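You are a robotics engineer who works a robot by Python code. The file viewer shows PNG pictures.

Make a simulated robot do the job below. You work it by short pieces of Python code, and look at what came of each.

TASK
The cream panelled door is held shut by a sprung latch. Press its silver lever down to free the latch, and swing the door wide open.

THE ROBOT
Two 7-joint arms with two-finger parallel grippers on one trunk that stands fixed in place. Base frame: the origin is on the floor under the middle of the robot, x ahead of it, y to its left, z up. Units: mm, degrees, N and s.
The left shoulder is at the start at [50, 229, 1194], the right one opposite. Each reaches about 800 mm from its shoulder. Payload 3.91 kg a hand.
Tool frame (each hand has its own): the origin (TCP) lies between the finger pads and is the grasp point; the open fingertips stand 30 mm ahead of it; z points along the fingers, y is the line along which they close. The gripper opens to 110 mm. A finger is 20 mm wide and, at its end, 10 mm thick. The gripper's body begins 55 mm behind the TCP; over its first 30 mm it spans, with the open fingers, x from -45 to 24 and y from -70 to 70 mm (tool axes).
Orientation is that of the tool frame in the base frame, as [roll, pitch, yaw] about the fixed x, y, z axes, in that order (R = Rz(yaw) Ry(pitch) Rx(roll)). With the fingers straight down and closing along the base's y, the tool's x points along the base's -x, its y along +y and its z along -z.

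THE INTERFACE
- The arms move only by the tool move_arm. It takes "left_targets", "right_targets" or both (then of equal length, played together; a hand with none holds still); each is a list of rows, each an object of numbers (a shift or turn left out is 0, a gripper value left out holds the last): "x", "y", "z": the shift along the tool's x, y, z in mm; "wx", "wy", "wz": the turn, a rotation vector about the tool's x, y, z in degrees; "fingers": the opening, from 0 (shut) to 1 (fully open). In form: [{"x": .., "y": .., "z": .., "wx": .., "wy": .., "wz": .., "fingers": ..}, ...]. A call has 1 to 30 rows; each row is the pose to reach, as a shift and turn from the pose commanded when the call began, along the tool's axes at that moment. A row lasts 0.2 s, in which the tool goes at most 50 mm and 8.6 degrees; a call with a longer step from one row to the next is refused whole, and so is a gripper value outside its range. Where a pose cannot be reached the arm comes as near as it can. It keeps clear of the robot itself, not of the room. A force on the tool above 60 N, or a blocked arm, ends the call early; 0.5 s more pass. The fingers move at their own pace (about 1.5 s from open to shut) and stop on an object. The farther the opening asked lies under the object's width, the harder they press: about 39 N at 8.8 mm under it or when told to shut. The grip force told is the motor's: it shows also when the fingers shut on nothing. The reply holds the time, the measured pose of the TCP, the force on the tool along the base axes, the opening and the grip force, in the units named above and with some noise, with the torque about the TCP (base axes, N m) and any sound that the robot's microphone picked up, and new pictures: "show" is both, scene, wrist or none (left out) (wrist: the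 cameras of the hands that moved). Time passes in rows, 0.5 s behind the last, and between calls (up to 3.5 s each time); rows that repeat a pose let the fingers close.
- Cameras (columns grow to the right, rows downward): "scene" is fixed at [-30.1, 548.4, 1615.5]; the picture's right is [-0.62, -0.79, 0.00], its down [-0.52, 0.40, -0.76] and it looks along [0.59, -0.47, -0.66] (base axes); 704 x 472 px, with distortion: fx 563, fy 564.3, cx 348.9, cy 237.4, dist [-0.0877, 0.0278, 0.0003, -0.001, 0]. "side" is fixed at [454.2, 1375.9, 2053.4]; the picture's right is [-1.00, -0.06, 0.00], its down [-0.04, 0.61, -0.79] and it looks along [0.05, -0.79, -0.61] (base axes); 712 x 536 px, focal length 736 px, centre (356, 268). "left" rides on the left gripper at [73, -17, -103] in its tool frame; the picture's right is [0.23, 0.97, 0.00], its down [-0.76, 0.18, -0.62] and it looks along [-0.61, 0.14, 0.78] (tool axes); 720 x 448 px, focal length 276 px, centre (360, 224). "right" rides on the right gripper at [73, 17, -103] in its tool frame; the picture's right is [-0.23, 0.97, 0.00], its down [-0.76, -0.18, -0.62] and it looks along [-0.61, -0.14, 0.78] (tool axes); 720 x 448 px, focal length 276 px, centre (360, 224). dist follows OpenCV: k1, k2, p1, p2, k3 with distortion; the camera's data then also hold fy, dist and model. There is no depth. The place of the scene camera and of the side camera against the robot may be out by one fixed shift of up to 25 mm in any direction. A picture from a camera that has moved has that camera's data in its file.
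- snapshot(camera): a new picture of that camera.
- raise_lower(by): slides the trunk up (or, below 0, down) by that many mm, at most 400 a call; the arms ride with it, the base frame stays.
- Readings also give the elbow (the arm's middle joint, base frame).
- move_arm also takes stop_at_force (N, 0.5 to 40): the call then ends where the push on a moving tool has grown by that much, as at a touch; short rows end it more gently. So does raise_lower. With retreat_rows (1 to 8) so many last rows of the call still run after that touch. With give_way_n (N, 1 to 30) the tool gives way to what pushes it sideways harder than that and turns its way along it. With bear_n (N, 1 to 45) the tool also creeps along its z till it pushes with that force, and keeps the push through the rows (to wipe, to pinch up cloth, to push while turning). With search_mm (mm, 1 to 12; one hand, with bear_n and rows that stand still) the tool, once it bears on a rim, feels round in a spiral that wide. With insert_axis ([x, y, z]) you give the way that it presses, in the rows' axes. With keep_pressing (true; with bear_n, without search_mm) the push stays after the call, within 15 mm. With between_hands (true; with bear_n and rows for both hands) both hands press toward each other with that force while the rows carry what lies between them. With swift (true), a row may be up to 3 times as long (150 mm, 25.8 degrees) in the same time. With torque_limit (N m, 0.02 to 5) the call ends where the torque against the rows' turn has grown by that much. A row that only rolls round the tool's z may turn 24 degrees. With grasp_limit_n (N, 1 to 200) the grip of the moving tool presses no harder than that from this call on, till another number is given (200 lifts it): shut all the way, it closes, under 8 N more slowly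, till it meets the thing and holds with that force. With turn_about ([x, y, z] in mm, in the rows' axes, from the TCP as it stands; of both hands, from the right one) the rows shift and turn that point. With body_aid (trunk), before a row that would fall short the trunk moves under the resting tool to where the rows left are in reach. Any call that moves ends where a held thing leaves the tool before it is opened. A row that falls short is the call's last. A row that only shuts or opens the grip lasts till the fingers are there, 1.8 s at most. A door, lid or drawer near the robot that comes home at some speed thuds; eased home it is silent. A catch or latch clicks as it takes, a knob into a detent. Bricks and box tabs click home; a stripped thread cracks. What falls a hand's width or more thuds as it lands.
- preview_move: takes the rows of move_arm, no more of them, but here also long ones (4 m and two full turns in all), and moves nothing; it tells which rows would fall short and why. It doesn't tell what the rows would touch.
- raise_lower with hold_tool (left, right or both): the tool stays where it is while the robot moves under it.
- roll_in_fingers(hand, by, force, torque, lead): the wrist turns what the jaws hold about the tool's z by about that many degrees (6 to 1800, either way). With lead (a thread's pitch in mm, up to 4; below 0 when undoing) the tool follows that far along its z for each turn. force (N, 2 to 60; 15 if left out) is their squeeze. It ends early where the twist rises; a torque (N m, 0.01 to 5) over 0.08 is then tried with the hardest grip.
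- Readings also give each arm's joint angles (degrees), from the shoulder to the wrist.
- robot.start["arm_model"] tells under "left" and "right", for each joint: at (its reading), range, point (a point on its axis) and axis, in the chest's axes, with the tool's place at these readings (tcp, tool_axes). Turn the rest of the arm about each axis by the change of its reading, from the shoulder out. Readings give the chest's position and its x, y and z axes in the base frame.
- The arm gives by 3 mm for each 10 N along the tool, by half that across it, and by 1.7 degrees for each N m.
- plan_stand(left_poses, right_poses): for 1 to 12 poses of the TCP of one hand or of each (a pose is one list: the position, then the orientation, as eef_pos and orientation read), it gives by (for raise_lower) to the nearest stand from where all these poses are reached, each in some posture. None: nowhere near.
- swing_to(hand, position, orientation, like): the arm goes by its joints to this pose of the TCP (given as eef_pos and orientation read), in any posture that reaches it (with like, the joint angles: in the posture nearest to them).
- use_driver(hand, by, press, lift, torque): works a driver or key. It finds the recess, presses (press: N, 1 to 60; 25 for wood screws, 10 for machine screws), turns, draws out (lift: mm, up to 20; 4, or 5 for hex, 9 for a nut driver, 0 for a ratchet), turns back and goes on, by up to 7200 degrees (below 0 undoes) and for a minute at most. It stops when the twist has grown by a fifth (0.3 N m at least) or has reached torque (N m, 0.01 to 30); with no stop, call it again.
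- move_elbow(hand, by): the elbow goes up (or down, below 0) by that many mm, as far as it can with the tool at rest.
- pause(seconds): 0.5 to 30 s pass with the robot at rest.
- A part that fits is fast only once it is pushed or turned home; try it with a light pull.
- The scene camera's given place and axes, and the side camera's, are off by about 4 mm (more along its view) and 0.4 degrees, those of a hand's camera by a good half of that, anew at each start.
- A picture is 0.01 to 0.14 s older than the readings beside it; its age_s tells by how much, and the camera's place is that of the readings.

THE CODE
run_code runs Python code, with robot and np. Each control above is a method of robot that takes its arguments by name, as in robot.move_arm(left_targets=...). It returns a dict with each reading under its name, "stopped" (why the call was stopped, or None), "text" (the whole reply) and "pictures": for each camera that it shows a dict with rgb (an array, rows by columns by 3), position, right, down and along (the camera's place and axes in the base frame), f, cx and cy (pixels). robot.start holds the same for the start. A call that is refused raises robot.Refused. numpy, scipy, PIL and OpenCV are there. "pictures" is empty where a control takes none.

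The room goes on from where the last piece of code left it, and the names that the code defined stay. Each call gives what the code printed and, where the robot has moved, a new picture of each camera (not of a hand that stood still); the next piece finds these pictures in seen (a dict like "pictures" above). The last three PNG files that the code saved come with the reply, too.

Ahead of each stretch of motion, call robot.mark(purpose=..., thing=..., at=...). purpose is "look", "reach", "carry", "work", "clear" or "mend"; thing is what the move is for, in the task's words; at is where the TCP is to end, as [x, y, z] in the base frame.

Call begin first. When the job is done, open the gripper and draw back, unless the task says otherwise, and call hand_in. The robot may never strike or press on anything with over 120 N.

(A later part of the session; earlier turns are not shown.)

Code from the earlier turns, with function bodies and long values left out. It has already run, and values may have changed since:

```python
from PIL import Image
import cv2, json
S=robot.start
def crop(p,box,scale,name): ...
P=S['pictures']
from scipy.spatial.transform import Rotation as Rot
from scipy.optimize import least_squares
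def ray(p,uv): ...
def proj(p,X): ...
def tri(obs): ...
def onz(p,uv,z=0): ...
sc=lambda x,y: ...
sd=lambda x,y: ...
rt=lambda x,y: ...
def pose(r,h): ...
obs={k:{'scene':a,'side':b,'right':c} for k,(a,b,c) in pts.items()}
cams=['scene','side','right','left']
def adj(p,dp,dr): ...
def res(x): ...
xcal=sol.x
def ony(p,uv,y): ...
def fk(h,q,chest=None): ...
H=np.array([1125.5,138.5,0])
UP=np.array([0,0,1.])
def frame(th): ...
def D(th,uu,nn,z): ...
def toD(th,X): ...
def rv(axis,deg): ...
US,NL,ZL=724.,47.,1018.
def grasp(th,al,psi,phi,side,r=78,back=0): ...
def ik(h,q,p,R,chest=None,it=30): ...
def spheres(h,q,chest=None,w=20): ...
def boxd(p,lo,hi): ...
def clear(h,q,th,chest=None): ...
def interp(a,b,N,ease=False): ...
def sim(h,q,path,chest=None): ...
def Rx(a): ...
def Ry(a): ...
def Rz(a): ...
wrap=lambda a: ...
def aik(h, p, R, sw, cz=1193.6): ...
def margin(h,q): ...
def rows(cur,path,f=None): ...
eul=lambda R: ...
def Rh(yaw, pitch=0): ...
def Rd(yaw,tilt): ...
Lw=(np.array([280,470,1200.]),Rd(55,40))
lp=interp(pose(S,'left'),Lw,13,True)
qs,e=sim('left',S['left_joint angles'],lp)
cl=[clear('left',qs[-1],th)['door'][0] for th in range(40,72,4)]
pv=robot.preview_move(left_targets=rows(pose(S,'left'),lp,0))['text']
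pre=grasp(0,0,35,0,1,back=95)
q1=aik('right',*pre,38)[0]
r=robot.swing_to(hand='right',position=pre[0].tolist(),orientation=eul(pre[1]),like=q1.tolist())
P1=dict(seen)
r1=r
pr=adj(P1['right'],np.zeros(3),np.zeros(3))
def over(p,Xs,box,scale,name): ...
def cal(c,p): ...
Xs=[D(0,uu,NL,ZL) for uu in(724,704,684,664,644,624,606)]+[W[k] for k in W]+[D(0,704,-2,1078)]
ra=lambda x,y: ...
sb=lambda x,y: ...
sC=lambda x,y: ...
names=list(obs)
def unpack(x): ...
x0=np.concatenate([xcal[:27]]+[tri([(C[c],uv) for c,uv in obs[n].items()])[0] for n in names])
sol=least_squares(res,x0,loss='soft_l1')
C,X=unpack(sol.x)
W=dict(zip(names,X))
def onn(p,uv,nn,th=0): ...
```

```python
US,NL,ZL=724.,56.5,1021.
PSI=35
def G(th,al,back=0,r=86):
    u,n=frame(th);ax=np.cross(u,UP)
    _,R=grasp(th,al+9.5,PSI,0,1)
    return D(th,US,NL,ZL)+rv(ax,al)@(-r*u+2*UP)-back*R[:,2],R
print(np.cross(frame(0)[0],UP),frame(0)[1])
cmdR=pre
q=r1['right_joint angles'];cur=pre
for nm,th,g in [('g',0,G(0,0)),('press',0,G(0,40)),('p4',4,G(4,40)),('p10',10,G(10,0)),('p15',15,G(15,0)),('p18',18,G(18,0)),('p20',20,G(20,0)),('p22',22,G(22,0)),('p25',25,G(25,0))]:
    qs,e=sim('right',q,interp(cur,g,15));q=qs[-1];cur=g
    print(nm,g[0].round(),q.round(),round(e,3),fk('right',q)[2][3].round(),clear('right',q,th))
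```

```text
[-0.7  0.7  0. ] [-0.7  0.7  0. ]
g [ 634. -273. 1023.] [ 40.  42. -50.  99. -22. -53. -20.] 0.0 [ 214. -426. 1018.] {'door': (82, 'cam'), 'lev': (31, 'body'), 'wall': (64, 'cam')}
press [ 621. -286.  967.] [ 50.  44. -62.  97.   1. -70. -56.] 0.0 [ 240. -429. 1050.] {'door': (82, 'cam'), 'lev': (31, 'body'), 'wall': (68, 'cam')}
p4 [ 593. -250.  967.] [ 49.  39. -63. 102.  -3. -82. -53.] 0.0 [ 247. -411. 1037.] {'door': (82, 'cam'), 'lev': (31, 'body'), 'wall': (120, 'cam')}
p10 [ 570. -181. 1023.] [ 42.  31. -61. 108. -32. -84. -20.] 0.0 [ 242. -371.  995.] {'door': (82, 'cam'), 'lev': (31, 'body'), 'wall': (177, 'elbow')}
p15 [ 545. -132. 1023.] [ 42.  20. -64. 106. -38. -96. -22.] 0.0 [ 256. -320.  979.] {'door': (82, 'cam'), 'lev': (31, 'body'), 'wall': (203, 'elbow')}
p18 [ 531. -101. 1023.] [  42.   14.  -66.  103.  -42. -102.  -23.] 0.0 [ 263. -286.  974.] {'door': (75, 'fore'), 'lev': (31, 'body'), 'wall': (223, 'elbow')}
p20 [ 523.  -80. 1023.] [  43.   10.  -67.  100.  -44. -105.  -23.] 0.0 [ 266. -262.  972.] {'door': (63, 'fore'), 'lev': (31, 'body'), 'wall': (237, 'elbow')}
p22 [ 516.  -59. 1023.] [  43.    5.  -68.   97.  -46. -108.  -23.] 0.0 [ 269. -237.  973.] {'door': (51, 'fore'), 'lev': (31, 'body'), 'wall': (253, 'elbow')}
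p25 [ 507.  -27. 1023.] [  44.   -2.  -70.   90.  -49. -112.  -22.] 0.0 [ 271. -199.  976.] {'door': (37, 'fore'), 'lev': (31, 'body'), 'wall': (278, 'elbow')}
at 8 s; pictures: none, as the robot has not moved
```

```python
def brief(r,h='right'):
    print({k:r[k] for k in r if k.startswith(h) or k in('stopped','time','chest position')})
    for l in r['text'].split('\n'):
        if not l.startswith(('left','right','chest','trunk','time')):print('  >>',l)
g=G(0,0)
path=interp(pre,g,7,True)+[g]
robot.mark(purpose='reach',thing='silver lever',at=g[0].tolist())
r=robot.move_arm(right_targets=rows(pre,path,[.88,.76,.64,.52,.42,.34,.28,0]));brief(r)
cmdR=g
```

```text
{'stopped': None, 'time': 11.2, 'right_eef_pos': [635.5, -273.1, 1020.1], 'right_orientation': [-95.2, -7.2, -99.7], 'right_force': [-2.3, 1.5, -3.5], 'right_ft_torque': [0.3, -0.41, -0.01], 'right_width': 15.8, 'right_grip_force': 39.0, 'right_joint angles': [39.1, 41.5, -48.6, 98.6, -23.4, -52.9, -19.7], 'right_elbow': [212.1, -423.2, 1015.7], "right joints allow a turn about the tool's z of": [180.0, -210.0], 'chest position': [1.3, 0.2, 1192.8]}
at 11 s; pictures: scene, right, side
```

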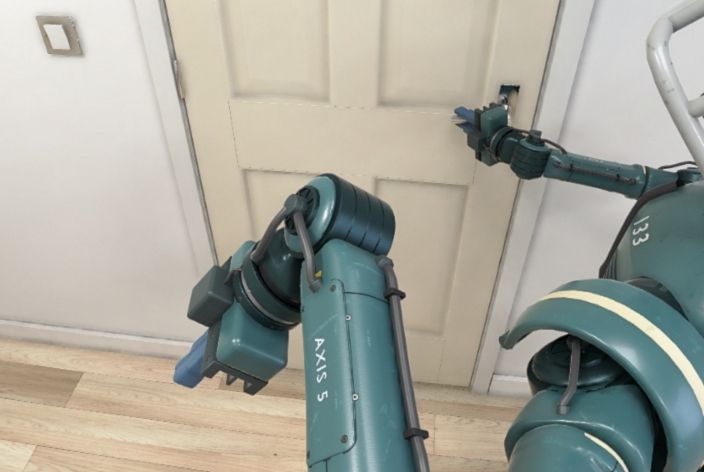

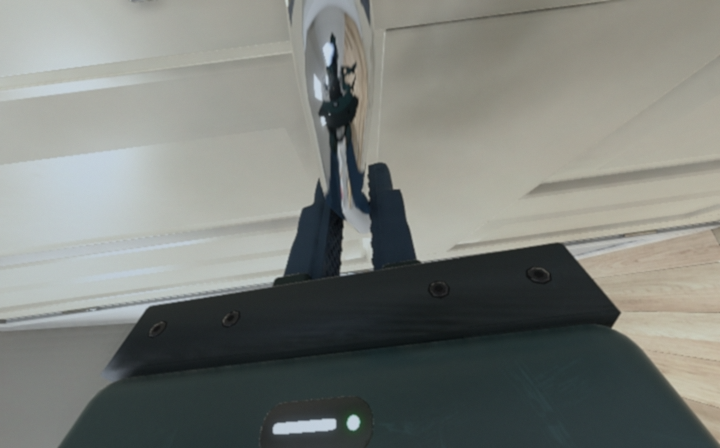

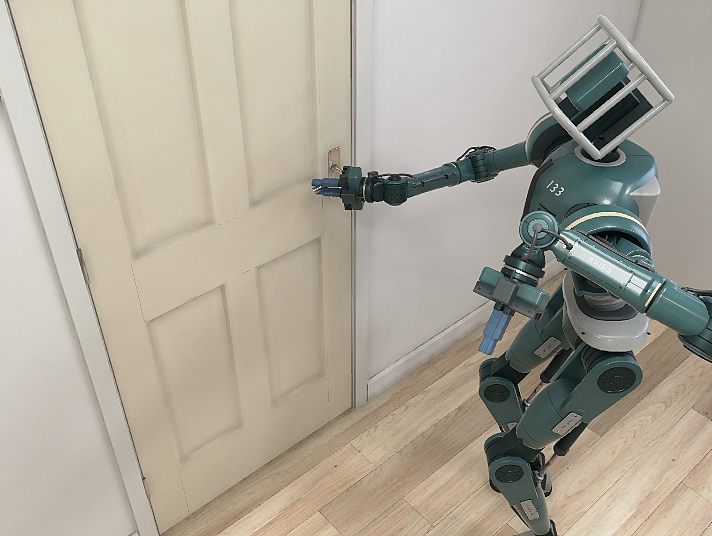

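```python
ZL=1020.
def G(th,al,back=0,r=85.5,dro=3,dz=0):
    u,n=frame(th)
    _,R=grasp(th,al+dro,PSI,0,1)
    return D(th,US,NL,ZL)+rv(n,al)@(-r*u+dz*UP)-back*R[:,2],R
def rep(r,th,al=0,h='right'):
    u,n=frame(th);F=np.array(r[h+'_force']);T=np.array(r[h+'_ft_torque']);Q=rv(n,al)
    print('t',r['time'],'stop',r['stopped'],'pos',toD(th,r[h+'_eef_pos']),'F(rad,n,up)',np.array([F@(Q@u),F@n,F@(Q@UP)]),'T',[round(float(v),2) for v in(T@u,T@n,T@UP)],'w',r[h+'_width'],'q',r[h+'_joint angles'])
    for l in r['text'].split('\n'):
        if not l.startswith(('left','right','chest','trunk','time')):print('  >>',l)
als=[1.5,4,7,10,13,16,19,22,25,27]
path=[G(0,a,dro=9.5-6.5*min(1,a/16),dz=3*max(0,1-a/10)) for a in als]
robot.mark(purpose='work',thing='silver lever',at=G(0,40)[0].tolist())
r=robot.move_arm(right_targets=rows(cmdR,path),stop_at_force=35);rep(r,0,27)
if not r['stopped']:cmdR=path[-1]
print(toD(0,path[-1][0]))
```

```text
t 13.7 stop None pos [643.8  55.4 987.6] F(rad,n,up) [-4.8  0.7 10.9] T [0.08, 0.47, -0.19] w 15.8 q [45.5, 43.8, -56.9, 97.8, -9.2, -60.0, -39.7]
[647.8  56.5 981.2]
at 14 s; pictures: scene, right, side
```

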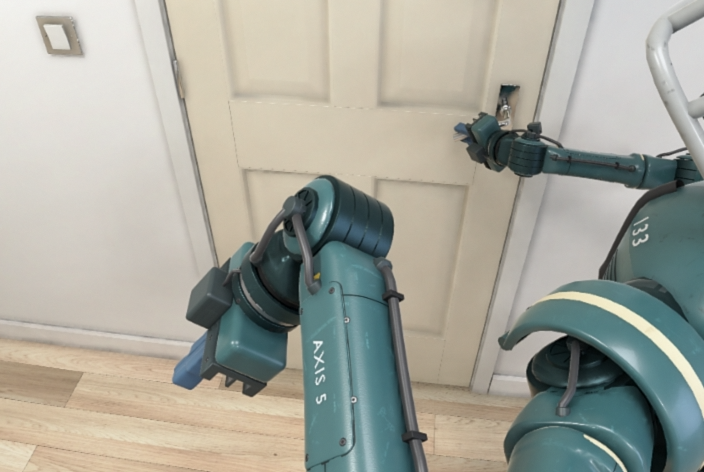

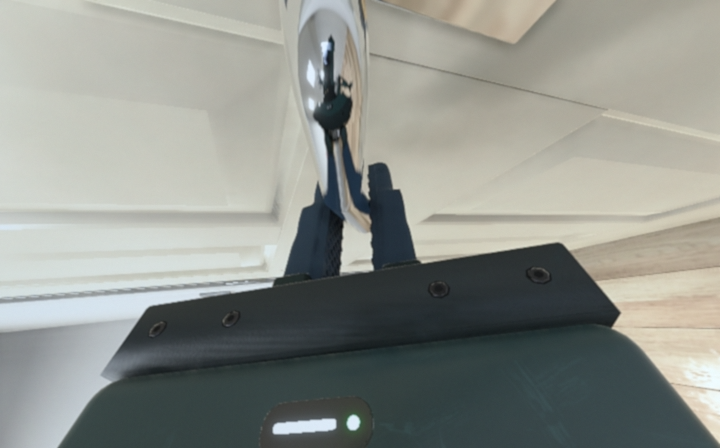

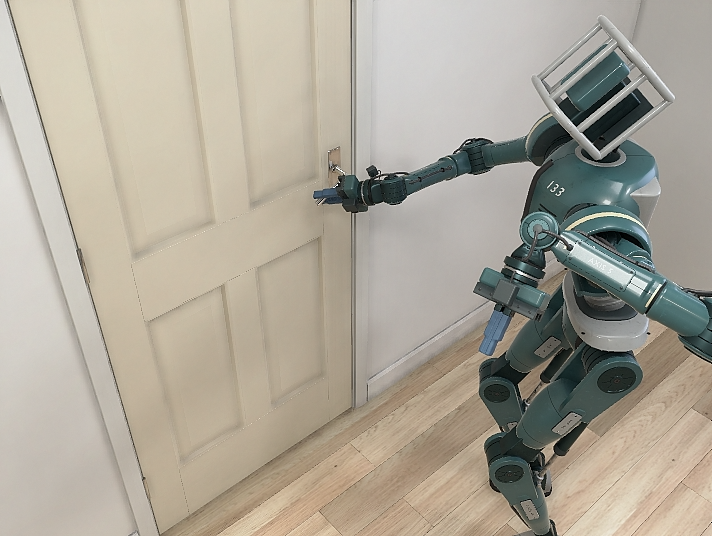

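```python
als=np.arange(29,60,2.)
path=[G(0,a,dro=3+2*min(1,(a-27)/8)) for a in als]
r=robot.move_arm(right_targets=rows(cmdR,path),stop_at_force=12)
d=toD(0,r['right_eef_pos']);al=np.degrees(np.arctan2(ZL-d[2],US-d[0]));print('lever',al,np.hypot(ZL-d[2],US-d[0]));rep(r,0,al);print(r['right_orientation'])
if not r['stopped']:cmdR=path[-1]
```

```text
lever 38.52121552483827 85.58064429690945
t 16.6 stop stopped in row 12 (right hand): the force on the tool changed by as much as was asked; the commanded pose now lies on the row's line, as far along as the tool got pos [657.   56.1 966.7] F(rad,n,up) [-2.9 -1.6  1.6] T [0.04, -0.3, 0.09] w 15.8 q [49.7, 43.9, -61.6, 97.0, -0.2, -68.2, -55.9]
  >> stopped in row 12 (right hand): the force on the tool changed by as much as was asked; the commanded pose now lies on the row's line, as far along as the tool got
[-122.6, -38.5, -87.7]
at 17 s; pictures: scene, right, side
```

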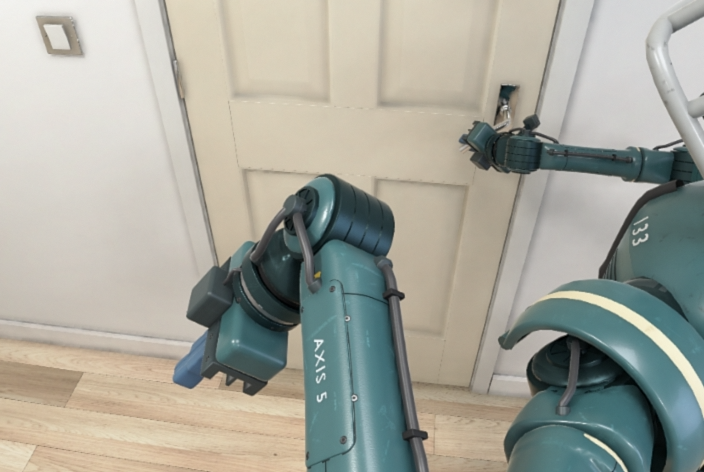

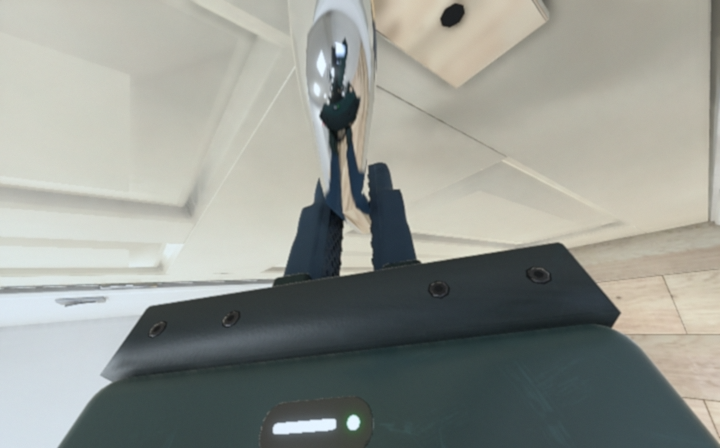

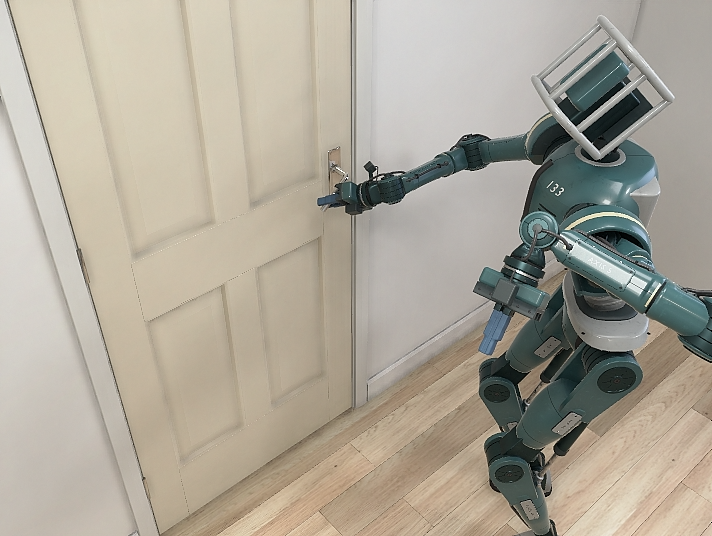

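```python
cur=pose(r,'right')
w=np.degrees(Rot.from_matrix(cur[1]@G(0,al,dro=0)[1].T).as_rotvec());print('droop',w@frame(0)[1],w)
ths=[0,.3,.7,1.1,1.5,1.9,2.3,2.7,3.1];als=[41.5,43.5]+[44]*7
path=[G(t,a,dro=5) for t,a in zip(ths,als)]
robot.mark(purpose='work',thing='cream panelled door',at=G(20,0)[0].tolist())
r=robot.move_arm(right_targets=rows(cur,path),stop_at_force=28)
def est(r):
    p=np.array(r['right_eef_pos']);d=toD(0,p);rad=np.hypot(d[0],d[1])
    th=np.degrees(np.arctan2(d[1],d[0])-np.arcsin(NL/rad));d=toD(th,p)
    return th,np.degrees(np.arctan2(ZL-d[2],US-d[0]))
th,al=est(r);print(th,al);rep(r,th,al)
if not r['stopped']:cmdR=path[-1]
print(toD(th,path[-1][0]),np.degrees(Rot.from_matrix(pose(r,'right')[1]@path[-1][1].T).as_rotvec()))
```

```text
droop 10.222245966344444 [-7.8  6.7  0.9]
3.091679330361113 38.509972838500396
t 18.8 stop None pos [657.   56.5 966.7] F(rad,n,up) [-9.3 -2.9 16.3] T [0.02, -0.21, -0.12] w 15.8 q [48.3, 40.5, -62.1, 101.3, -3.7, -78.1, -53.0]
[662.5  56.6 960.6] [-0.  -0.7  0.3]
at 19 s; pictures: scene, right, side
```

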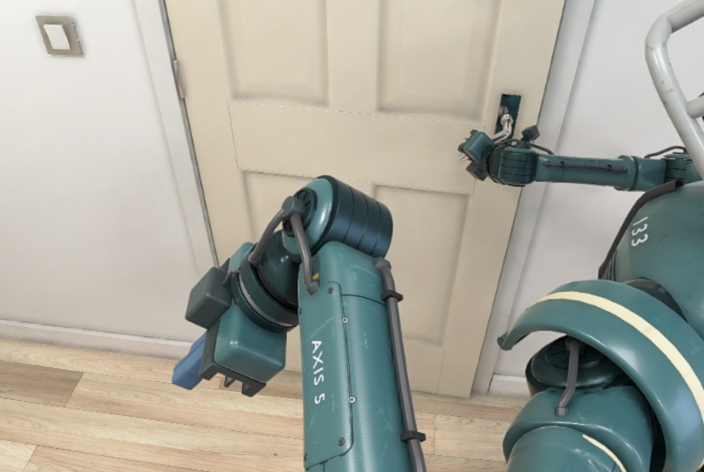

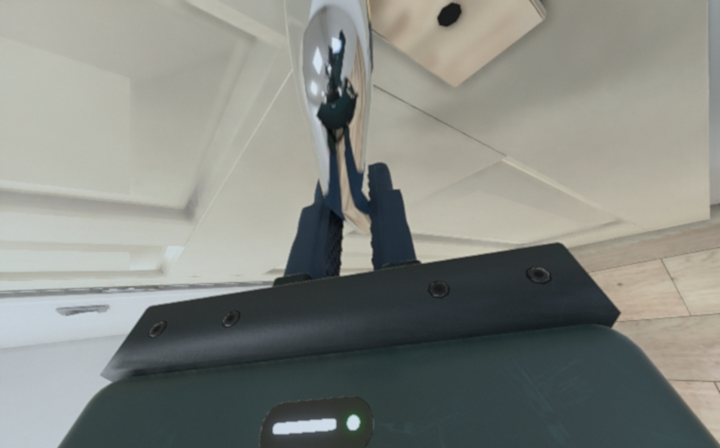

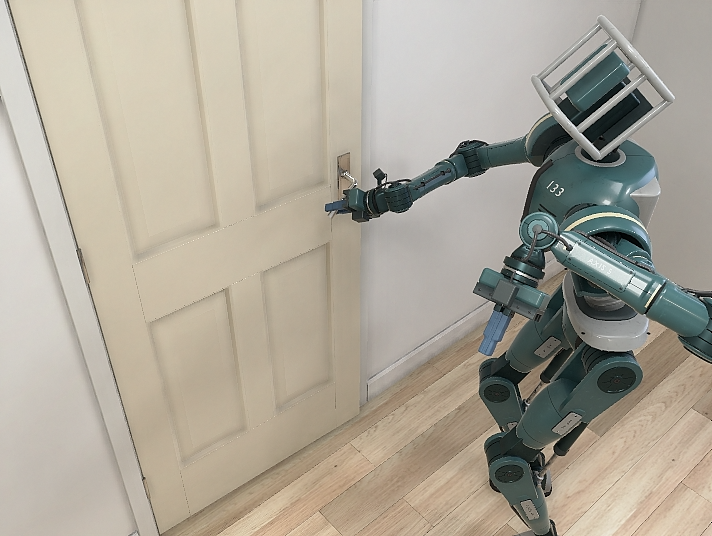

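```python
sm=lambda s:(lambda t:t*t*(3-2*t))(np.clip(s,0,1))
N=20;ths=[3.1+(22-3.1)*sm(i/N) for i in range(1,N+1)]
ks=[sm((i-3)/13) for i in range(1,N+1)]
path=[G(t,44*(1-k),dro=5+3.5*k,r=86) for t,k in zip(ths,ks)]
qs,e=sim('right',r['right_joint angles'],path);print(e,qs[-1].round(),clear('right',qs[-1],22))
pv=robot.preview_move(right_targets=rows(cmdR,path))['text'];print(pv)
if 'every row' in pv:
    r=robot.move_arm(right_targets=rows(cmdR,path))
    th,al=est(r);print(th,al);rep(r,th,al)
    if not r['stopped']:cmdR=path[-1]
```

```text
0.00018993701900525594 [  44.    6.  -70.   96.  -45. -109.  -20.] {'door': (48, 'fore'), 'lev': (31, 'body'), 'wall': (248, 'elbow')}
every row is in reach
22.111953386396006 0.9936922565085374
t 23.8 stop None pos [ 637.5   56.5 1018.5] F(rad,n,up) [ 0.5 -0.5  2.3] T [-0.06, 0.06, -0.24] w 15.8 q [37.5, 2.0, -62.5, 95.2, -53.5, -103.5, -26.0]
  >> heard: thud
at 24 s; pictures: scene, right, side
```

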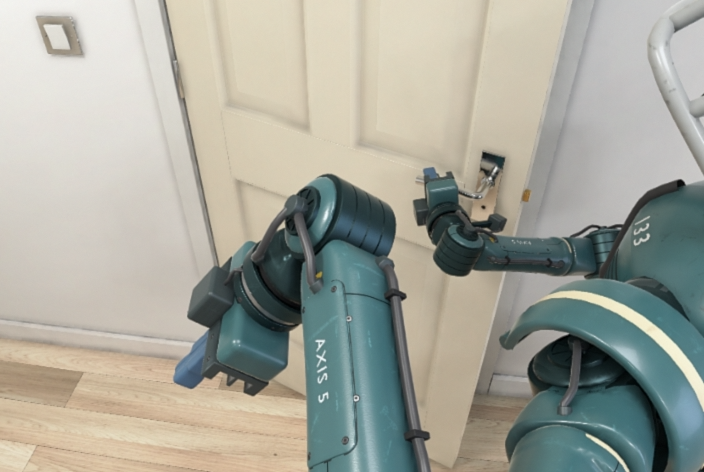

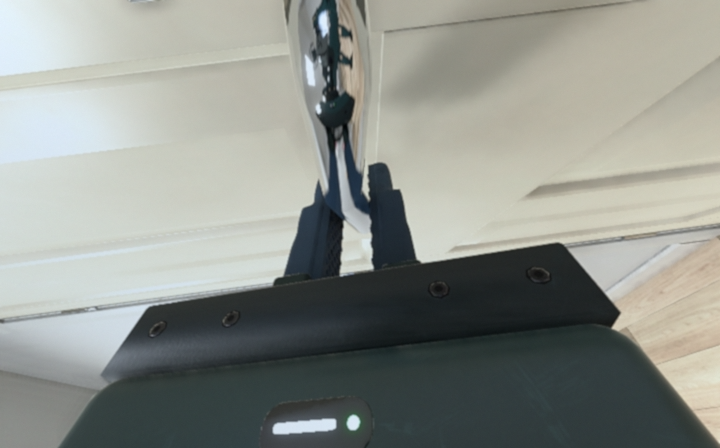

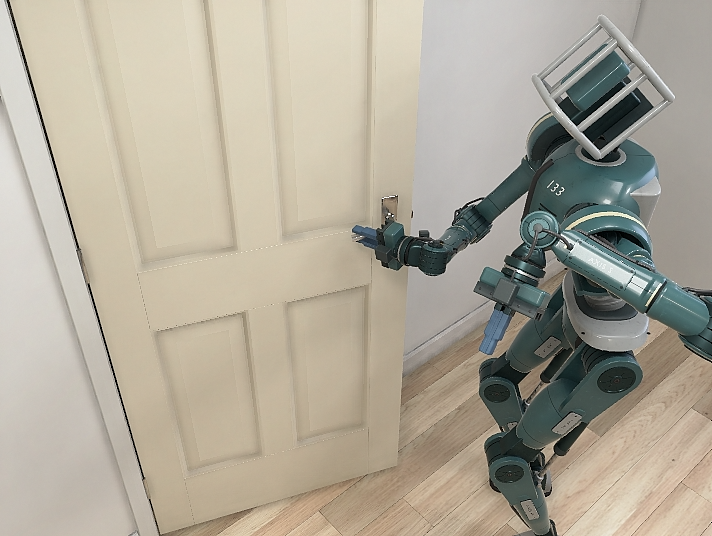

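```python
P2=dict(seen);r2=r
s=robot.snapshot(camera='left');pl=s['pictures']['left']
d=np.abs(cv2.GaussianBlur(pl['rgb'],(5,5),0).astype(int)-cv2.GaussianBlur(P1['left']['rgb'],(5,5),0).astype(int)).max(2);print(d.max(),(d>40).sum())
Image.fromarray(np.vstack([pl['rgb'],np.repeat(np.clip(d*4,0,255).astype(np.uint8)[...,None],3,2)])).save('a.png')
Xs=[D(22.1,786,nn,z) for nn in(0,-40) for z in(10,400,900,1100,1300)]+[D(22.1,*toD(0,W[k])) for k in('plateTR','plateTL')]
over(cal('scene',P2['scene']),Xs,(400,40,704,472),3,'b.png')
over(cal('side',P2['side']),Xs,(330,100,680,536),3,'c.png')
print(r2['right_elbow'])
```

```text
36 0
[244.2, -222.6, 949.9]
at 24 s; pictures: a.png, b.png, c.png
```

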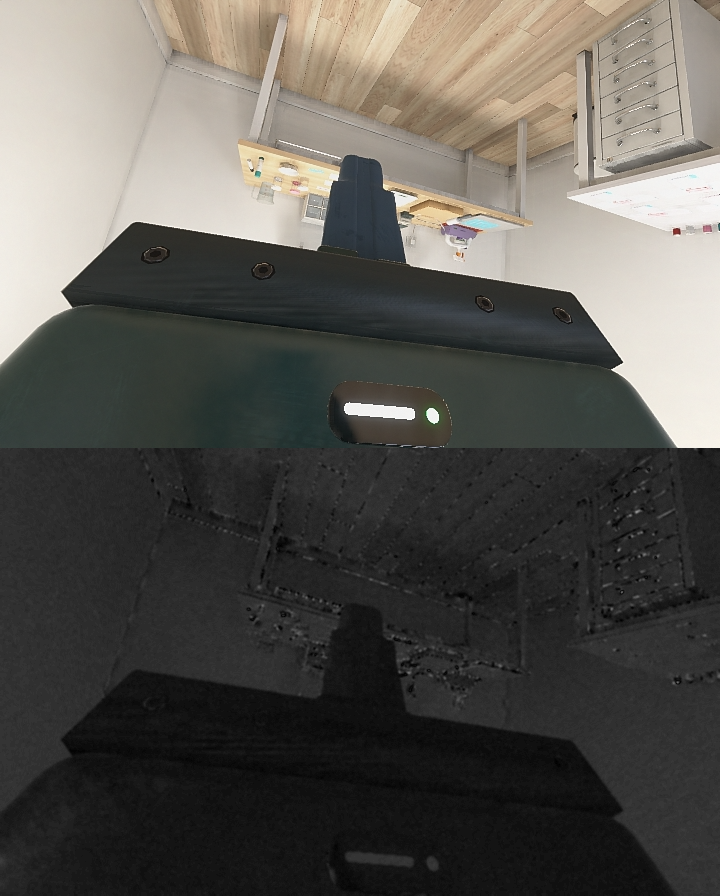

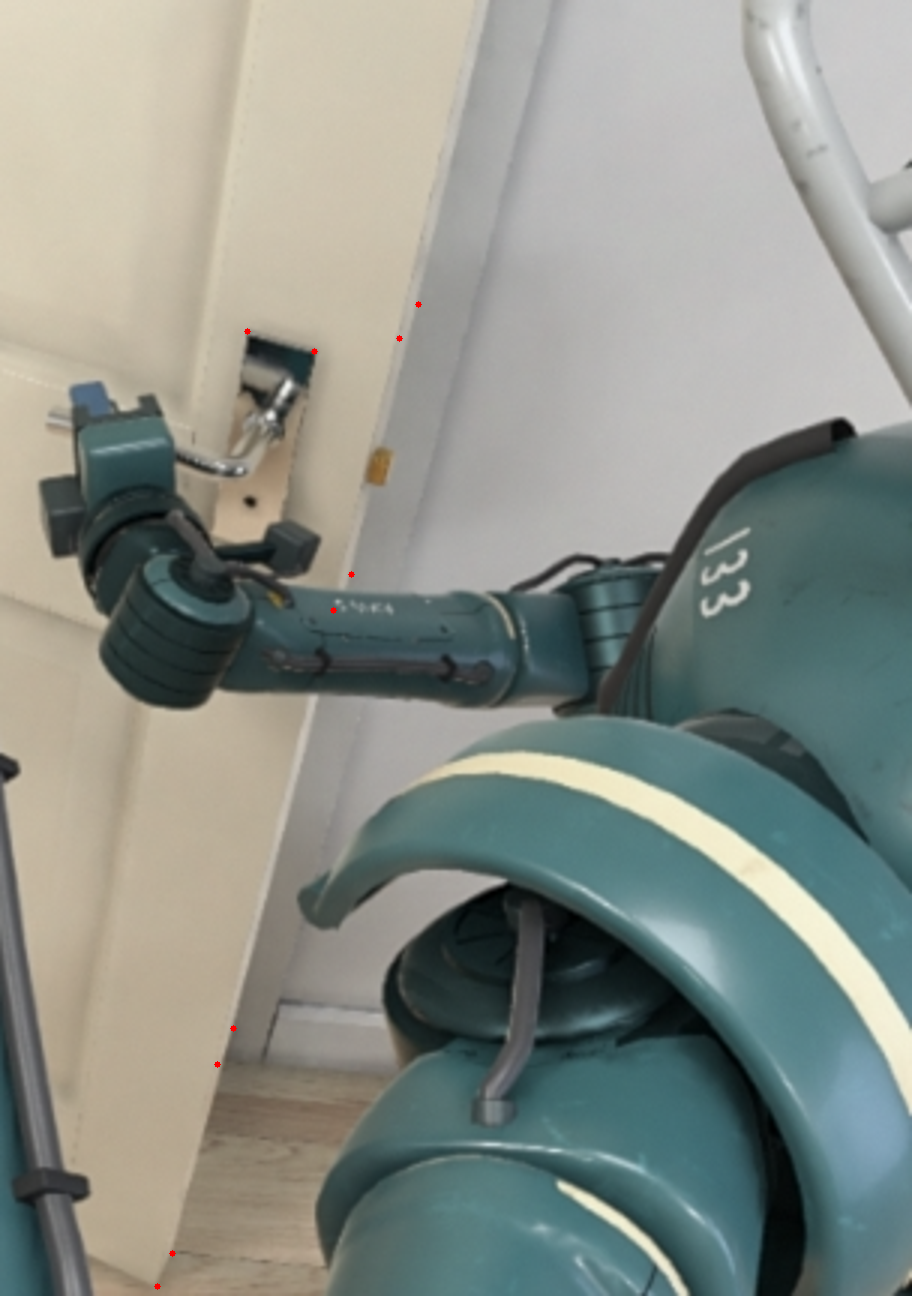

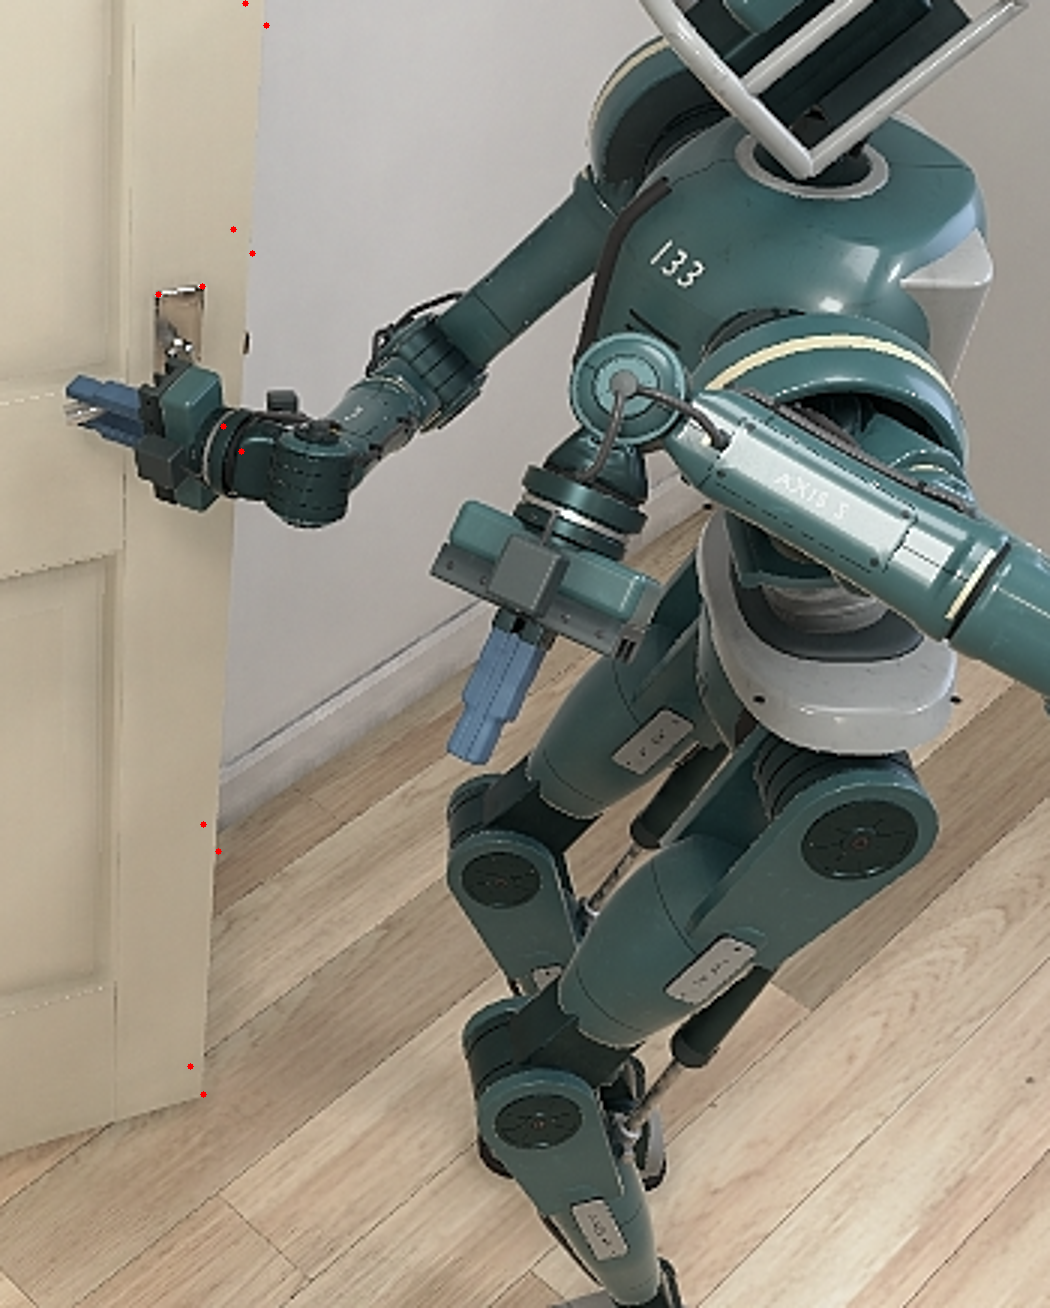

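```python
from scipy.interpolate import CubicSpline,PchipInterpolator
TH=22.1
def clear2(h,q,th):
    sp=spheres(h,q);t,R,_,_=fk(h,q)
    X=np.array([s[1] for s in sp]);rr=np.array([s[2] for s in sp]);d=toD(th,X);d0=toD(0,X);o={}
    o['door']=np.minimum(boxd(d,[0,-42,0],[787,2,2100]),boxd(d,[780,-30,1005],[800,-10,1035]))-rr
    o['lev']=np.minimum(boxd(d,[603,0,1010],[733,65,1033]),boxd(d,[603,-105,1010],[733,-40,1033]))-rr
    o['wall']=boxd(d0,[787,-150,0],[3000,18,2500])-rr
    v=(X-[0,0,1170]);k=np.linalg.norm(v/[165,185,200],axis=1);o['chest']=np.linalg.norm(v,axis=1)*(1-1/k)-rr+np.array([999*(s[0]=='upper') for s in sp])
    out={k:(int(v.min()),sp[v.argmin()][0]) for k,v in o.items()}
    F=np.array([t+R@[x,y,z] for x in(-10,10) for y in(-10,10) for z in(30,0,-30,-55)])
    out['fing']=int(boxd(toD(th,F),[0,-42,0],[787,2,2100]).min())
    return out
def tipR(th,uu,nn,z,yaw,pitch,roll=0):
    R=Rh(yaw,pitch)@Rz(roll);return D(th,uu,nn,z)-30*R[:,2],R
R0=cmdR[1];yaw0=np.degrees(np.arctan2(R0[1,2],R0[0,2]));pit0=-np.degrees(np.arcsin(R0[2,2]));roll0=np.degrees(Rot.from_matrix(Rh(yaw0,pit0).T@R0).as_rotvec())[2]
k0=[*toD(TH,cmdR[0]+30*R0[:,2]),yaw0,pit0,roll0];print(np.array(k0))
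K=np.array([k0,[652,88,1015,-24,5,-6],[700,125,985,8,12,-4],[775,100,930,40,21,-1],[820,15,895,54,27,0],[808,-72,885,57,28,0],[745,-68,885,62,28,0]])
T=np.array([0,4,9,14,18,21,25.])
cs=CubicSpline(T,K,bc_type='clamped')
gp=[tipR(TH,*cs(t)) for t in range(1,26)]
qs,e=sim('right',r2['right_joint angles'],gp);print(e)
prev=cmdR
for t,(q,g) in enumerate(zip(qs,gp)):
    print(t+1,cs(t+1)[:3].round(),q.round(),round(np.linalg.norm(g[0]-prev[0])),round(np.degrees(Rot.from_matrix(g[1]@prev[1].T).magnitude()),1),clear2('right',q,TH));prev=g
q=qs[-1];cur=gp[-1]
for th in range(24,70,4):
    g=tipR(th,742,-50,885,62,28);qq,e=sim('right',q,interp(cur,g,4));q=qq[-1];cur=g
    print(th,q.round(),round(e,3),fk('right',q)[2][3].round(),clear2('right',q,th))
print(robot.preview_move(right_targets=rows(cmdR,gp))['text'])
```

```text
[ 621.    30.8 1017.5  -32.3    4.9   -7. ]
0.0002849581184538915
1 [ 624.   37. 1018.] [  37.    2.  -63.   97.  -54. -104.  -26.] 6 0.5 {'door': (68, 'fore'), 'lev': (26, 'body'), 'wall': (277, 'elbow'), 'chest': (143, 'fore'), 'fing': 28}
2 [ 631.   51. 1017.] [  36.    2.  -65.   99.  -55. -104.  -26.] 16 1.5 {'door': (76, 'fore'), 'lev': (39, 'body'), 'wall': (281, 'elbow'), 'chest': (133, 'fore'), 'fing': 43}
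3 [ 641.   70. 1017.] [  35.    2.  -67.  101.  -56. -105.  -27.] 21 2.6 {'door': (88, 'fore'), 'lev': (54, 'body'), 'wall': (286, 'elbow'), 'chest': (118, 'fore'), 'fing': 61}
4 [ 652.   88. 1015.] [  33.    2.  -69.  105.  -56. -104.  -27.] 21 3.8 {'door': (99, 'fore'), 'lev': (68, 'body'), 'wall': (289, 'elbow'), 'chest': (102, 'fore'), 'fing': 79}
5 [ 662.  102. 1012.] [  32.    4.  -71.  109.  -55. -103.  -28.] 17 5.0 {'door': (109, 'fore'), 'lev': (76, 'body'), 'wall': (288, 'elbow'), 'chest': (84, 'fore'), 'fing': 92}
6 [ 670.  113. 1007.] [  30.    7.  -72.  114.  -52. -100.  -28.] 14 6.1 {'door': (111, 'cam'), 'lev': (80, 'body'), 'wall': (281, 'elbow'), 'chest': (67, 'fore'), 'fing': 102}
7 [ 679.  119. 1001.] [ 29.  11. -73. 120. -49. -96. -28.] 12 6.8 {'door': (103, 'cam'), 'lev': (80, 'body'), 'wall': (270, 'elbow'), 'chest': (53, 'fore'), 'fing': 108}
8 [689. 123. 994.] [ 28.  17. -74. 125. -44. -90. -28.] 13 7.3 {'door': (93, 'cam'), 'lev': (79, 'body'), 'wall': (255, 'elbow'), 'chest': (44, 'fore'), 'fing': 111}
9 [700. 125. 985.] [ 28.  23. -74. 130. -39. -84. -27.] 15 7.4 {'door': (82, 'cam'), 'lev': (78, 'body'), 'wall': (237, 'elbow'), 'chest': (42, 'fore'), 'fing': 113}
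10 [713. 125. 975.] [ 27.  30. -74. 134. -34. -77. -26.] 17 7.3 {'door': (72, 'cam'), 'lev': (75, 'body'), 'wall': (218, 'elbow'), 'chest': (46, 'fore'), 'fing': 112}
11 [728. 123. 964.] [ 27.  38. -74. 137. -30. -69. -25.] 19 7.0 {'door': (64, 'cam'), 'lev': (72, 'body'), 'wall': (200, 'elbow'), 'chest': (56, 'fore'), 'fing': 110}
12 [743. 118. 953.] [ 27.  46. -75. 139. -26. -59. -23.] 20 6.6 {'door': (60, 'cam'), 'lev': (73, 'body'), 'wall': (184, 'elbow'), 'chest': (70, 'fore'), 'fing': 101}
13 [759. 111. 941.] [ 28.  54. -75. 140. -23. -50. -21.] 21 6.1 {'door': (61, 'cam'), 'lev': (78, 'body'), 'wall': (172, 'elbow'), 'chest': (89, 'fore'), 'fing': 91}
14 [775. 100. 930.] [ 28.  61. -76. 140. -21. -39. -20.] 22 5.6 {'door': (66, 'cam'), 'lev': (87, 'body'), 'wall': (165, 'elbow'), 'chest': (110, 'fore'), 'fing': 80}
15 [790.  86. 919.] [ 29.  67. -76. 138. -20. -29. -20.] 23 5.0 {'door': (59, 'body'), 'lev': (95, 'body'), 'wall': (163, 'elbow'), 'chest': (133, 'fore'), 'fing': 68}
16 [803.  67. 910.] [ 30.  73. -76. 136. -19. -20. -19.] 25 4.2 {'door': (50, 'body'), 'lev': (102, 'body'), 'wall': (163, 'elbow'), 'chest': (158, 'fore'), 'fing': 56}
17 [813.  44. 902.] [ 31.  78. -76. 133. -18. -10. -18.] 27 3.4 {'door': (43, 'body'), 'lev': (109, 'body'), 'wall': (165, 'elbow'), 'chest': (186, 'fore'), 'fing': 39}
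18 [820.  15. 895.] [ 28.  82. -72. 129. -20.  -1. -16.] 31 2.4 {'door': (46, 'body'), 'lev': (113, 'body'), 'wall': (170, 'elbow'), 'chest': (217, 'wrist'), 'fing': 24}
19 [822. -18. 890.] [ 21.  84. -63. 124. -19.   7. -16.] 34 1.4 {'door': (57, 'body'), 'lev': (114, 'body'), 'wall': (147, 'cam'), 'chest': (247, 'body'), 'fing': 26}
20 [819. -50. 887.] [ 21.  84. -61. 118. -18.  14. -16.] 32 0.9 {'door': (72, 'body'), 'lev': (110, 'body'), 'wall': (114, 'cam'), 'chest': (277, 'body'), 'fing': 26}
21 [808. -72. 885.] [ 24.  83. -61. 113. -22.  20. -12.] 25 0.9 {'door': (74, 'body'), 'lev': (99, 'body'), 'wall': (88, 'cam'), 'chest': (284, 'elbow'), 'fing': 29}
22 [790. -80. 884.] [ 29.  80. -63. 109. -29.  24.  -5.] 20 1.5 {'door': (66, 'body'), 'lev': (82, 'body'), 'wall': (71, 'cam'), 'chest': (283, 'elbow'), 'fing': 27}
23 [769. -78. 884.] [ 34.  76. -65. 105. -35.  26.   1.] 21 1.6 {'door': (51, 'body'), 'lev': (62, 'body'), 'wall': (62, 'cam'), 'chest': (282, 'elbow'), 'fing': 24}
24 [752. -71. 885.] [ 37.  72. -66. 103. -39.  27.   5.] 18 1.3 {'door': (39, 'body'), 'lev': (45, 'body'), 'wall': (59, 'cam'), 'chest': (280, 'elbow'), 'fing': 18}
25 [745. -68. 885.] [ 39.  71. -67. 102. -40.  28.   6.] 8 0.6 {'door': (34, 'body'), 'lev': (38, 'body'), 'wall': (58, 'cam'), 'chest': (280, 'elbow'), 'fing': 15}
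24 [ 42.  70. -73. 109. -49.  20.  15.] 0.0 [ 139. -513. 1105.] {'door': (17, 'body'), 'lev': (34, 'body'), 'wall': (97, 'cam'), 'chest': (279, 'elbow'), 'fing': 0}
28 [ 53.  67. -88. 115. -65.  10.  34.] 0.0 [ 162. -507. 1111.] {'door': (20, 'body'), 'lev': (31, 'body'), 'wall': (135, 'elbow'), 'chest': (260, 'fore'), 'fing': 0}
32 [  89.   54. -133.  120.  -62.  -14.   43.] 0.0 [ 245. -470. 1176.] {'door': (24, 'body'), 'lev': (29, 'body'), 'wall': (101, 'elbow'), 'chest': (222, 'fore'), 'fing': 0}
36 [  92.   41. -139.  122.  -47.  -26.   35.] 0.0 [ 294. -422. 1189.] {'door': (27, 'body'), 'lev': (27, 'body'), 'wall': (101, 'elbow'), 'chest': (186, 'fore'), 'fing': 0}
40 [  92.   29. -139.  122.  -36.  -35.   31.] 0.0 [ 328. -369. 1189.] {'door': (30, 'body'), 'lev': (26, 'body'), 'wall': (115, 'elbow'), 'chest': (157, 'fore'), 'fing': 0}
44 [  91.   19. -136.  119.  -27.  -40.   29.] 0.0 [ 349. -315. 1186.] {'door': (33, 'body'), 'lev': (24, 'body'), 'wall': (138, 'elbow'), 'chest': (136, 'fore'), 'fing': 0}
48 [  90.    9. -133.  114.  -20.  -43.   28.] 0.0 [ 359. -263. 1182.] {'door': (36, 'body'), 'lev': (23, 'body'), 'wall': (167, 'elbow'), 'chest': (124, 'fore'), 'fing': 0}
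52 [  90.    0. -131.  107.  -13.  -43.   28.] 0.0 [ 361. -214. 1179.] {'door': (38, 'body'), 'lev': (23, 'body'), 'wall': (201, 'elbow'), 'chest': (122, 'fore'), 'fing': 0}
56 [  89.   -8. -129.   98.   -8.  -40.   27.] 0.0 [ 355. -168. 1176.] {'door': (41, 'body'), 'lev': (23, 'body'), 'wall': (238, 'elbow'), 'chest': (126, 'fore'), 'fing': 0}
60 [  88.  -17. -128.   87.   -3.  -36.   26.] 0.0 [ 343. -125. 1171.] {'door': (43, 'body'), 'lev': (23, 'body'), 'wall': (280, 'elbow'), 'chest': (125, 'elbow'), 'fing': 1}
64 [  80.  -21. -121.   73.    5.  -31.   11.] 0.0 [ 328. -101. 1135.] {'door': (45, 'body'), 'lev': (23, 'body'), 'wall': (308, 'elbow'), 'chest': (106, 'elbow'), 'fing': 1}
68 [ 56. -22. -94.  56.  18. -28. -43.] 0.11 [ 284.  -95. 1037.] {'door': (58, 'body'), 'lev': (37, 'body'), 'wall': (340, 'elbow'), 'chest': (84, 'elbow'), 'fing': 16}
every row is in reach
at 24 s; pictures: scene, side
```

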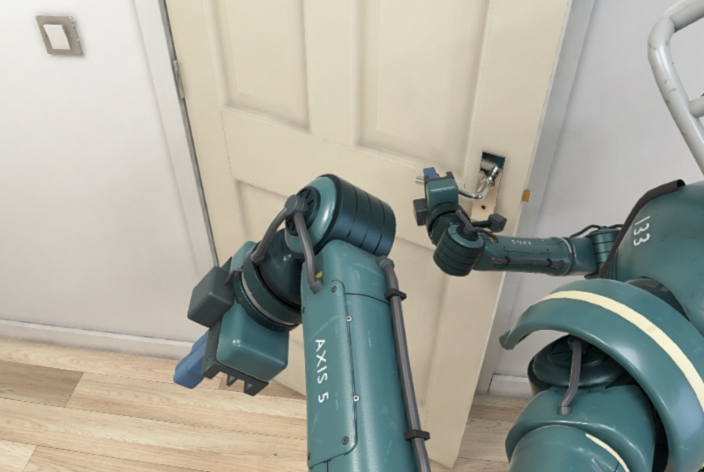

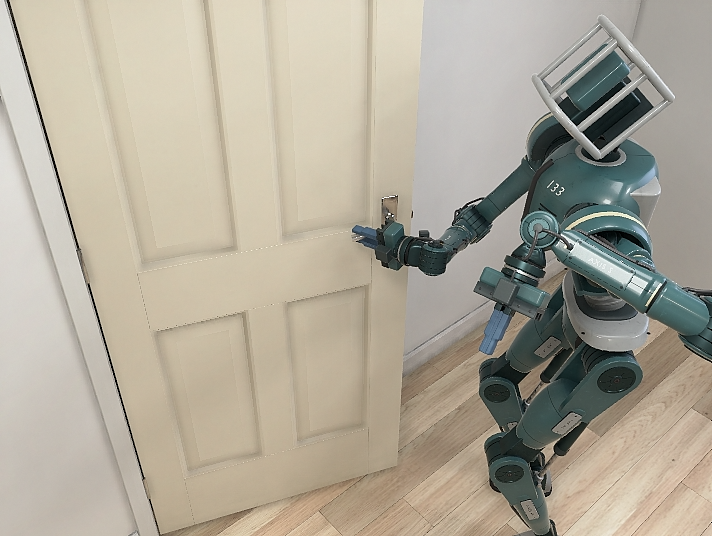

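```python
def plan(z,pit,yaw,uu=755,verbose=False):
    f=lambda s,a,b:a+(b-a)*s
    K=np.array([k0,[652,88,1015,-24,5,-6],[700,125,f(.25,1015,z),8,f(.3,5,pit),-4],[778,100,f(.65,1015,z),40,f(.7,5,pit),-1],[826,15,f(.93,1015,z),54,f(.95,5,pit),0],[814,-70,z,yaw-4,pit,0],[uu,-66,z,yaw,pit,0]])
    cs=CubicSpline([0,4,9,14,18,21,24.],K,bc_type='clamped')
    gp=[tipR(TH,*cs(t)) for t in range(1,25)]
    qs,e=sim('right',r2['right_joint angles'],gp)
    cl=[clear2('right',q,TH) for q in qs]
    q=qs[-1];cur=gp[-1];Q=list(qs);cl2=[]
    for th in range(23,66,2):
        g=tipR(th,uu,-50,z,yaw,pit);qq,e2=sim('right',q,interp(cur,g,3));q=qq[-1];cur=g;Q.append(q);cl2.append(clear2('right',q,th))
        if verbose:print(th,q.round(),round(e2,3),fk('right',q)[2][3].round())
    Q=np.array(Q)
    print((z,pit,yaw),'round',{k:min(c[k] for c in cl) for k in cl[0]},'\n   push',{k:min(c[k] for c in cl2) for k in cl[0]},'dq',np.abs(np.diff(Q,axis=0)).max(0).round(),'j4max',Q[:,3].max().round(),'end',Q[-1].round(),round(e2,3))
    return gp
for z,pit,yaw in((850,20,62),(860,10,62),(880,5,62),(880,0,62),(890,-10,62),(850,40,66)):plan(z,pit,yaw)
```

```text
(850, 20, 62) round {'door': (48, 'body'), 'lev': (26, 'body'), 'wall': (62, 'cam'), 'chest': (50, 'fore'), 'fing': 14} 
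   push {'door': (36, 'body'), 'lev': (66, 'body'), 'wall': (88, 'cam'), 'chest': (29, 'elbow'), 'fing': 0} dq [12.  8. 13.  8. 32. 10. 33.] j4max 135.0 end [  19.  -22.  -56.   63. -163.   22.   77.] 0.039
(860, 10, 62) round {'door': (63, 'body'), 'lev': (26, 'body'), 'wall': (61, 'cam'), 'chest': (53, 'fore'), 'fing': 15} 
   push {'door': (52, 'body'), 'lev': (69, 'body'), 'wall': (87, 'cam'), 'chest': (40, 'elbow'), 'fing': 0} dq [ 5.  8.  5.  8. 19. 10. 20.] j4max 133.0 end [  18.  -21.  -58.   61. -163.    8.   77.] 0.0
(880, 5, 62) round {'door': (68, 'fore'), 'lev': (26, 'body'), 'wall': (61, 'cam'), 'chest': (53, 'fore'), 'fing': 15} 
   push {'door': (59, 'body'), 'lev': (59, 'body'), 'wall': (87, 'cam'), 'chest': (42, 'elbow'), 'fing': 0} dq [ 4.  8.  5.  8. 17.  9. 19.] j4max 133.0 end [  18.  -21.  -58.   62. -151.    4.   66.] 0.0
(880, 0, 62) round {'door': (68, 'fore'), 'lev': (26, 'body'), 'wall': (61, 'cam'), 'chest': (55, 'fore'), 'fing': 16} 
   push {'door': (65, 'body'), 'lev': (68, 'body'), 'wall': (87, 'cam'), 'chest': (58, 'elbow'), 'fing': 0} dq [ 4.  7.  4.  8. 15.  9. 17.] j4max 131.0 end [  24.  -18.  -68.   58. -128.   -8.   53.] 0.0
(890, -10, 62) round {'door': (63, 'body'), 'lev': (26, 'body'), 'wall': (63, 'cam'), 'chest': (58, 'fore'), 'fing': 15} 
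   push {'door': (52, 'body'), 'lev': (79, 'body'), 'wall': (89, 'cam'), 'chest': (69, 'elbow'), 'fing': 0} dq [ 2.  7.  3. 10. 13.  8. 15.] j4max 128.0 end [  35.  -19.  -88.   49. -118.  -30.   64.] 0.0
(850, 40, 66) round {'door': (13, 'body'), 'lev': (26, 'body'), 'wall': (107, 'cam'), 'chest': (44, 'fore'), 'fing': 0} 
   push {'door': (1, 'body'), 'lev': (29, 'body'), 'wall': (100, 'elbow'), 'chest': (128, 'fore'), 'fing': 0} dq [31. 13. 32.  8. 49. 17. 48.] j4max 139.0 end [  76.  -13. -124.   74.  163.   18. -155.] 0.313
at 24 s; pictures: none, as the robot has not moved
```

```python
gp=plan(895,-6,62,verbose=True)
path=[cmdR]+gp
f=[.33]*7+[.25,.17,.09]+[0]*15
rw=rows(cmdR,path,f)
pv=robot.preview_move(right_targets=rw)['text'];print(pv)
if 'every row' in pv:
    robot.mark(purpose='clear',thing='silver lever',at=cmdR[0].tolist())
    r=robot.move_arm(right_targets=[{'fingers':.33}]);rep(r,TH)
    robot.mark(purpose='reach',thing='back face of the cream panelled door',at=gp[-1][0].tolist())
    r=robot.move_arm(right_targets=rw[1:]);rep(r,TH);print(r['right_elbow'],toD(TH,gp[-1][0]))
    if not r['stopped']:cmdR=gp[-1]
```

```text
23 [  48.   64.  -98.   90. -145.  -55.  111.] 0.0 [ 165. -497. 1087.]
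25 [  46.   63.  -97.   94. -143.  -51.  107.] 0.0 [ 164. -496. 1082.]
27 [  45.   62.  -96.   97. -141.  -48.  103.] 0.0 [ 164. -493. 1076.]
29 [  43.   60.  -95.  100. -138.  -45.   98.] 0.0 [ 166. -488. 1067.]
31 [  41.   58.  -94.  103. -136.  -42.   93.] 0.0 [ 168. -482. 1057.]
33 [  39.   56.  -92.  105. -133.  -38.   89.] 0.0 [ 170. -473. 1044.]
35 [  37.   53.  -90.  106. -130.  -35.   84.] 0.0 [ 172. -463. 1030.]
37 [  34.   49.  -88.  107. -127.  -32.   79.] 0.0 [ 174. -451. 1015.]
39 [  32.   46.  -86.  107. -125.  -29.   74.] 0.0 [ 174. -436.  998.]
41 [  30.   41.  -84.  106. -122.  -26.   69.] 0.0 [ 174. -419.  981.]
43 [  27.   37.  -81.  105. -120.  -23.   64.] 0.0 [ 172. -400.  964.]
45 [  25.   32.  -79.  104. -118.  -20.   60.] 0.0 [ 169. -378.  948.]
47 [  23.   28.  -77.  102. -117.  -18.   56.] 0.0 [ 166. -355.  934.]
49 [  21.   23.  -75.   99. -116.  -15.   52.] 0.0 [ 163. -330.  922.]
51 [  20.   18.  -74.   96. -115.  -14.   50.] 0.0 [ 161. -304.  913.]
53 [  20.   13.  -73.   92. -115.  -12.   48.] 0.0 [ 160. -278.  907.]
55 [  20.    8.  -72.   88. -115.  -12.   46.] 0.0 [ 162. -251.  905.]
57 [  21.    3.  -73.   83. -116.  -12.   46.] 0.0 [ 167. -226.  906.]
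59 [  22.   -2.  -74.   78. -116.  -13.   47.] 0.0 [ 174. -200.  910.]
61 [  25.   -6.  -75.   71. -116.  -15.   49.] 0.0 [ 184. -175.  918.]
63 [  28.  -11.  -77.   64. -117.  -17.   52.] 0.0 [ 194. -148.  930.]
65 [  31.  -17.  -80.   55. -117.  -20.   56.] 0.0 [ 204. -120.  946.]
(895, -6, 62) round {'door': (68, 'cam'), 'lev': (26, 'body'), 'wall': (62, 'cam'), 'chest': (56, 'fore'), 'fing': 15} 
   push {'door': (57, 'body'), 'lev': (67, 'body'), 'wall': (88, 'cam'), 'chest': (71, 'elbow'), 'fing': 0} dq [ 3.  7.  3.  9. 14.  8. 16.] j4max 130.0 end [  31.  -17.  -80.   55. -117.  -20.   56.] 0.0
every row is in reach
t 24.6 stop None pos [ 637.8   56.7 1017.1] F(rad,n,up) [ 0.   0.  -0.3] T [0.02, -0.01, -0.02] w 36.6 q [37.3, 2.0, -62.6, 95.2, -53.6, -103.3, -25.4]
t 30.5 stop None pos [779.6 -83.7 889.8] F(rad,n,up) [-0.1 -0.3  0. ] T [-0.0, -0.02, -0.02] w 0.2 q [41.6, 64.0, -88.5, 85.4, -150.8, -56.4, 117.9]
[152.3, -499.1, 1081.4] [778.2 -84.8 891.9]
at 31 s; pictures: scene, right, side
```

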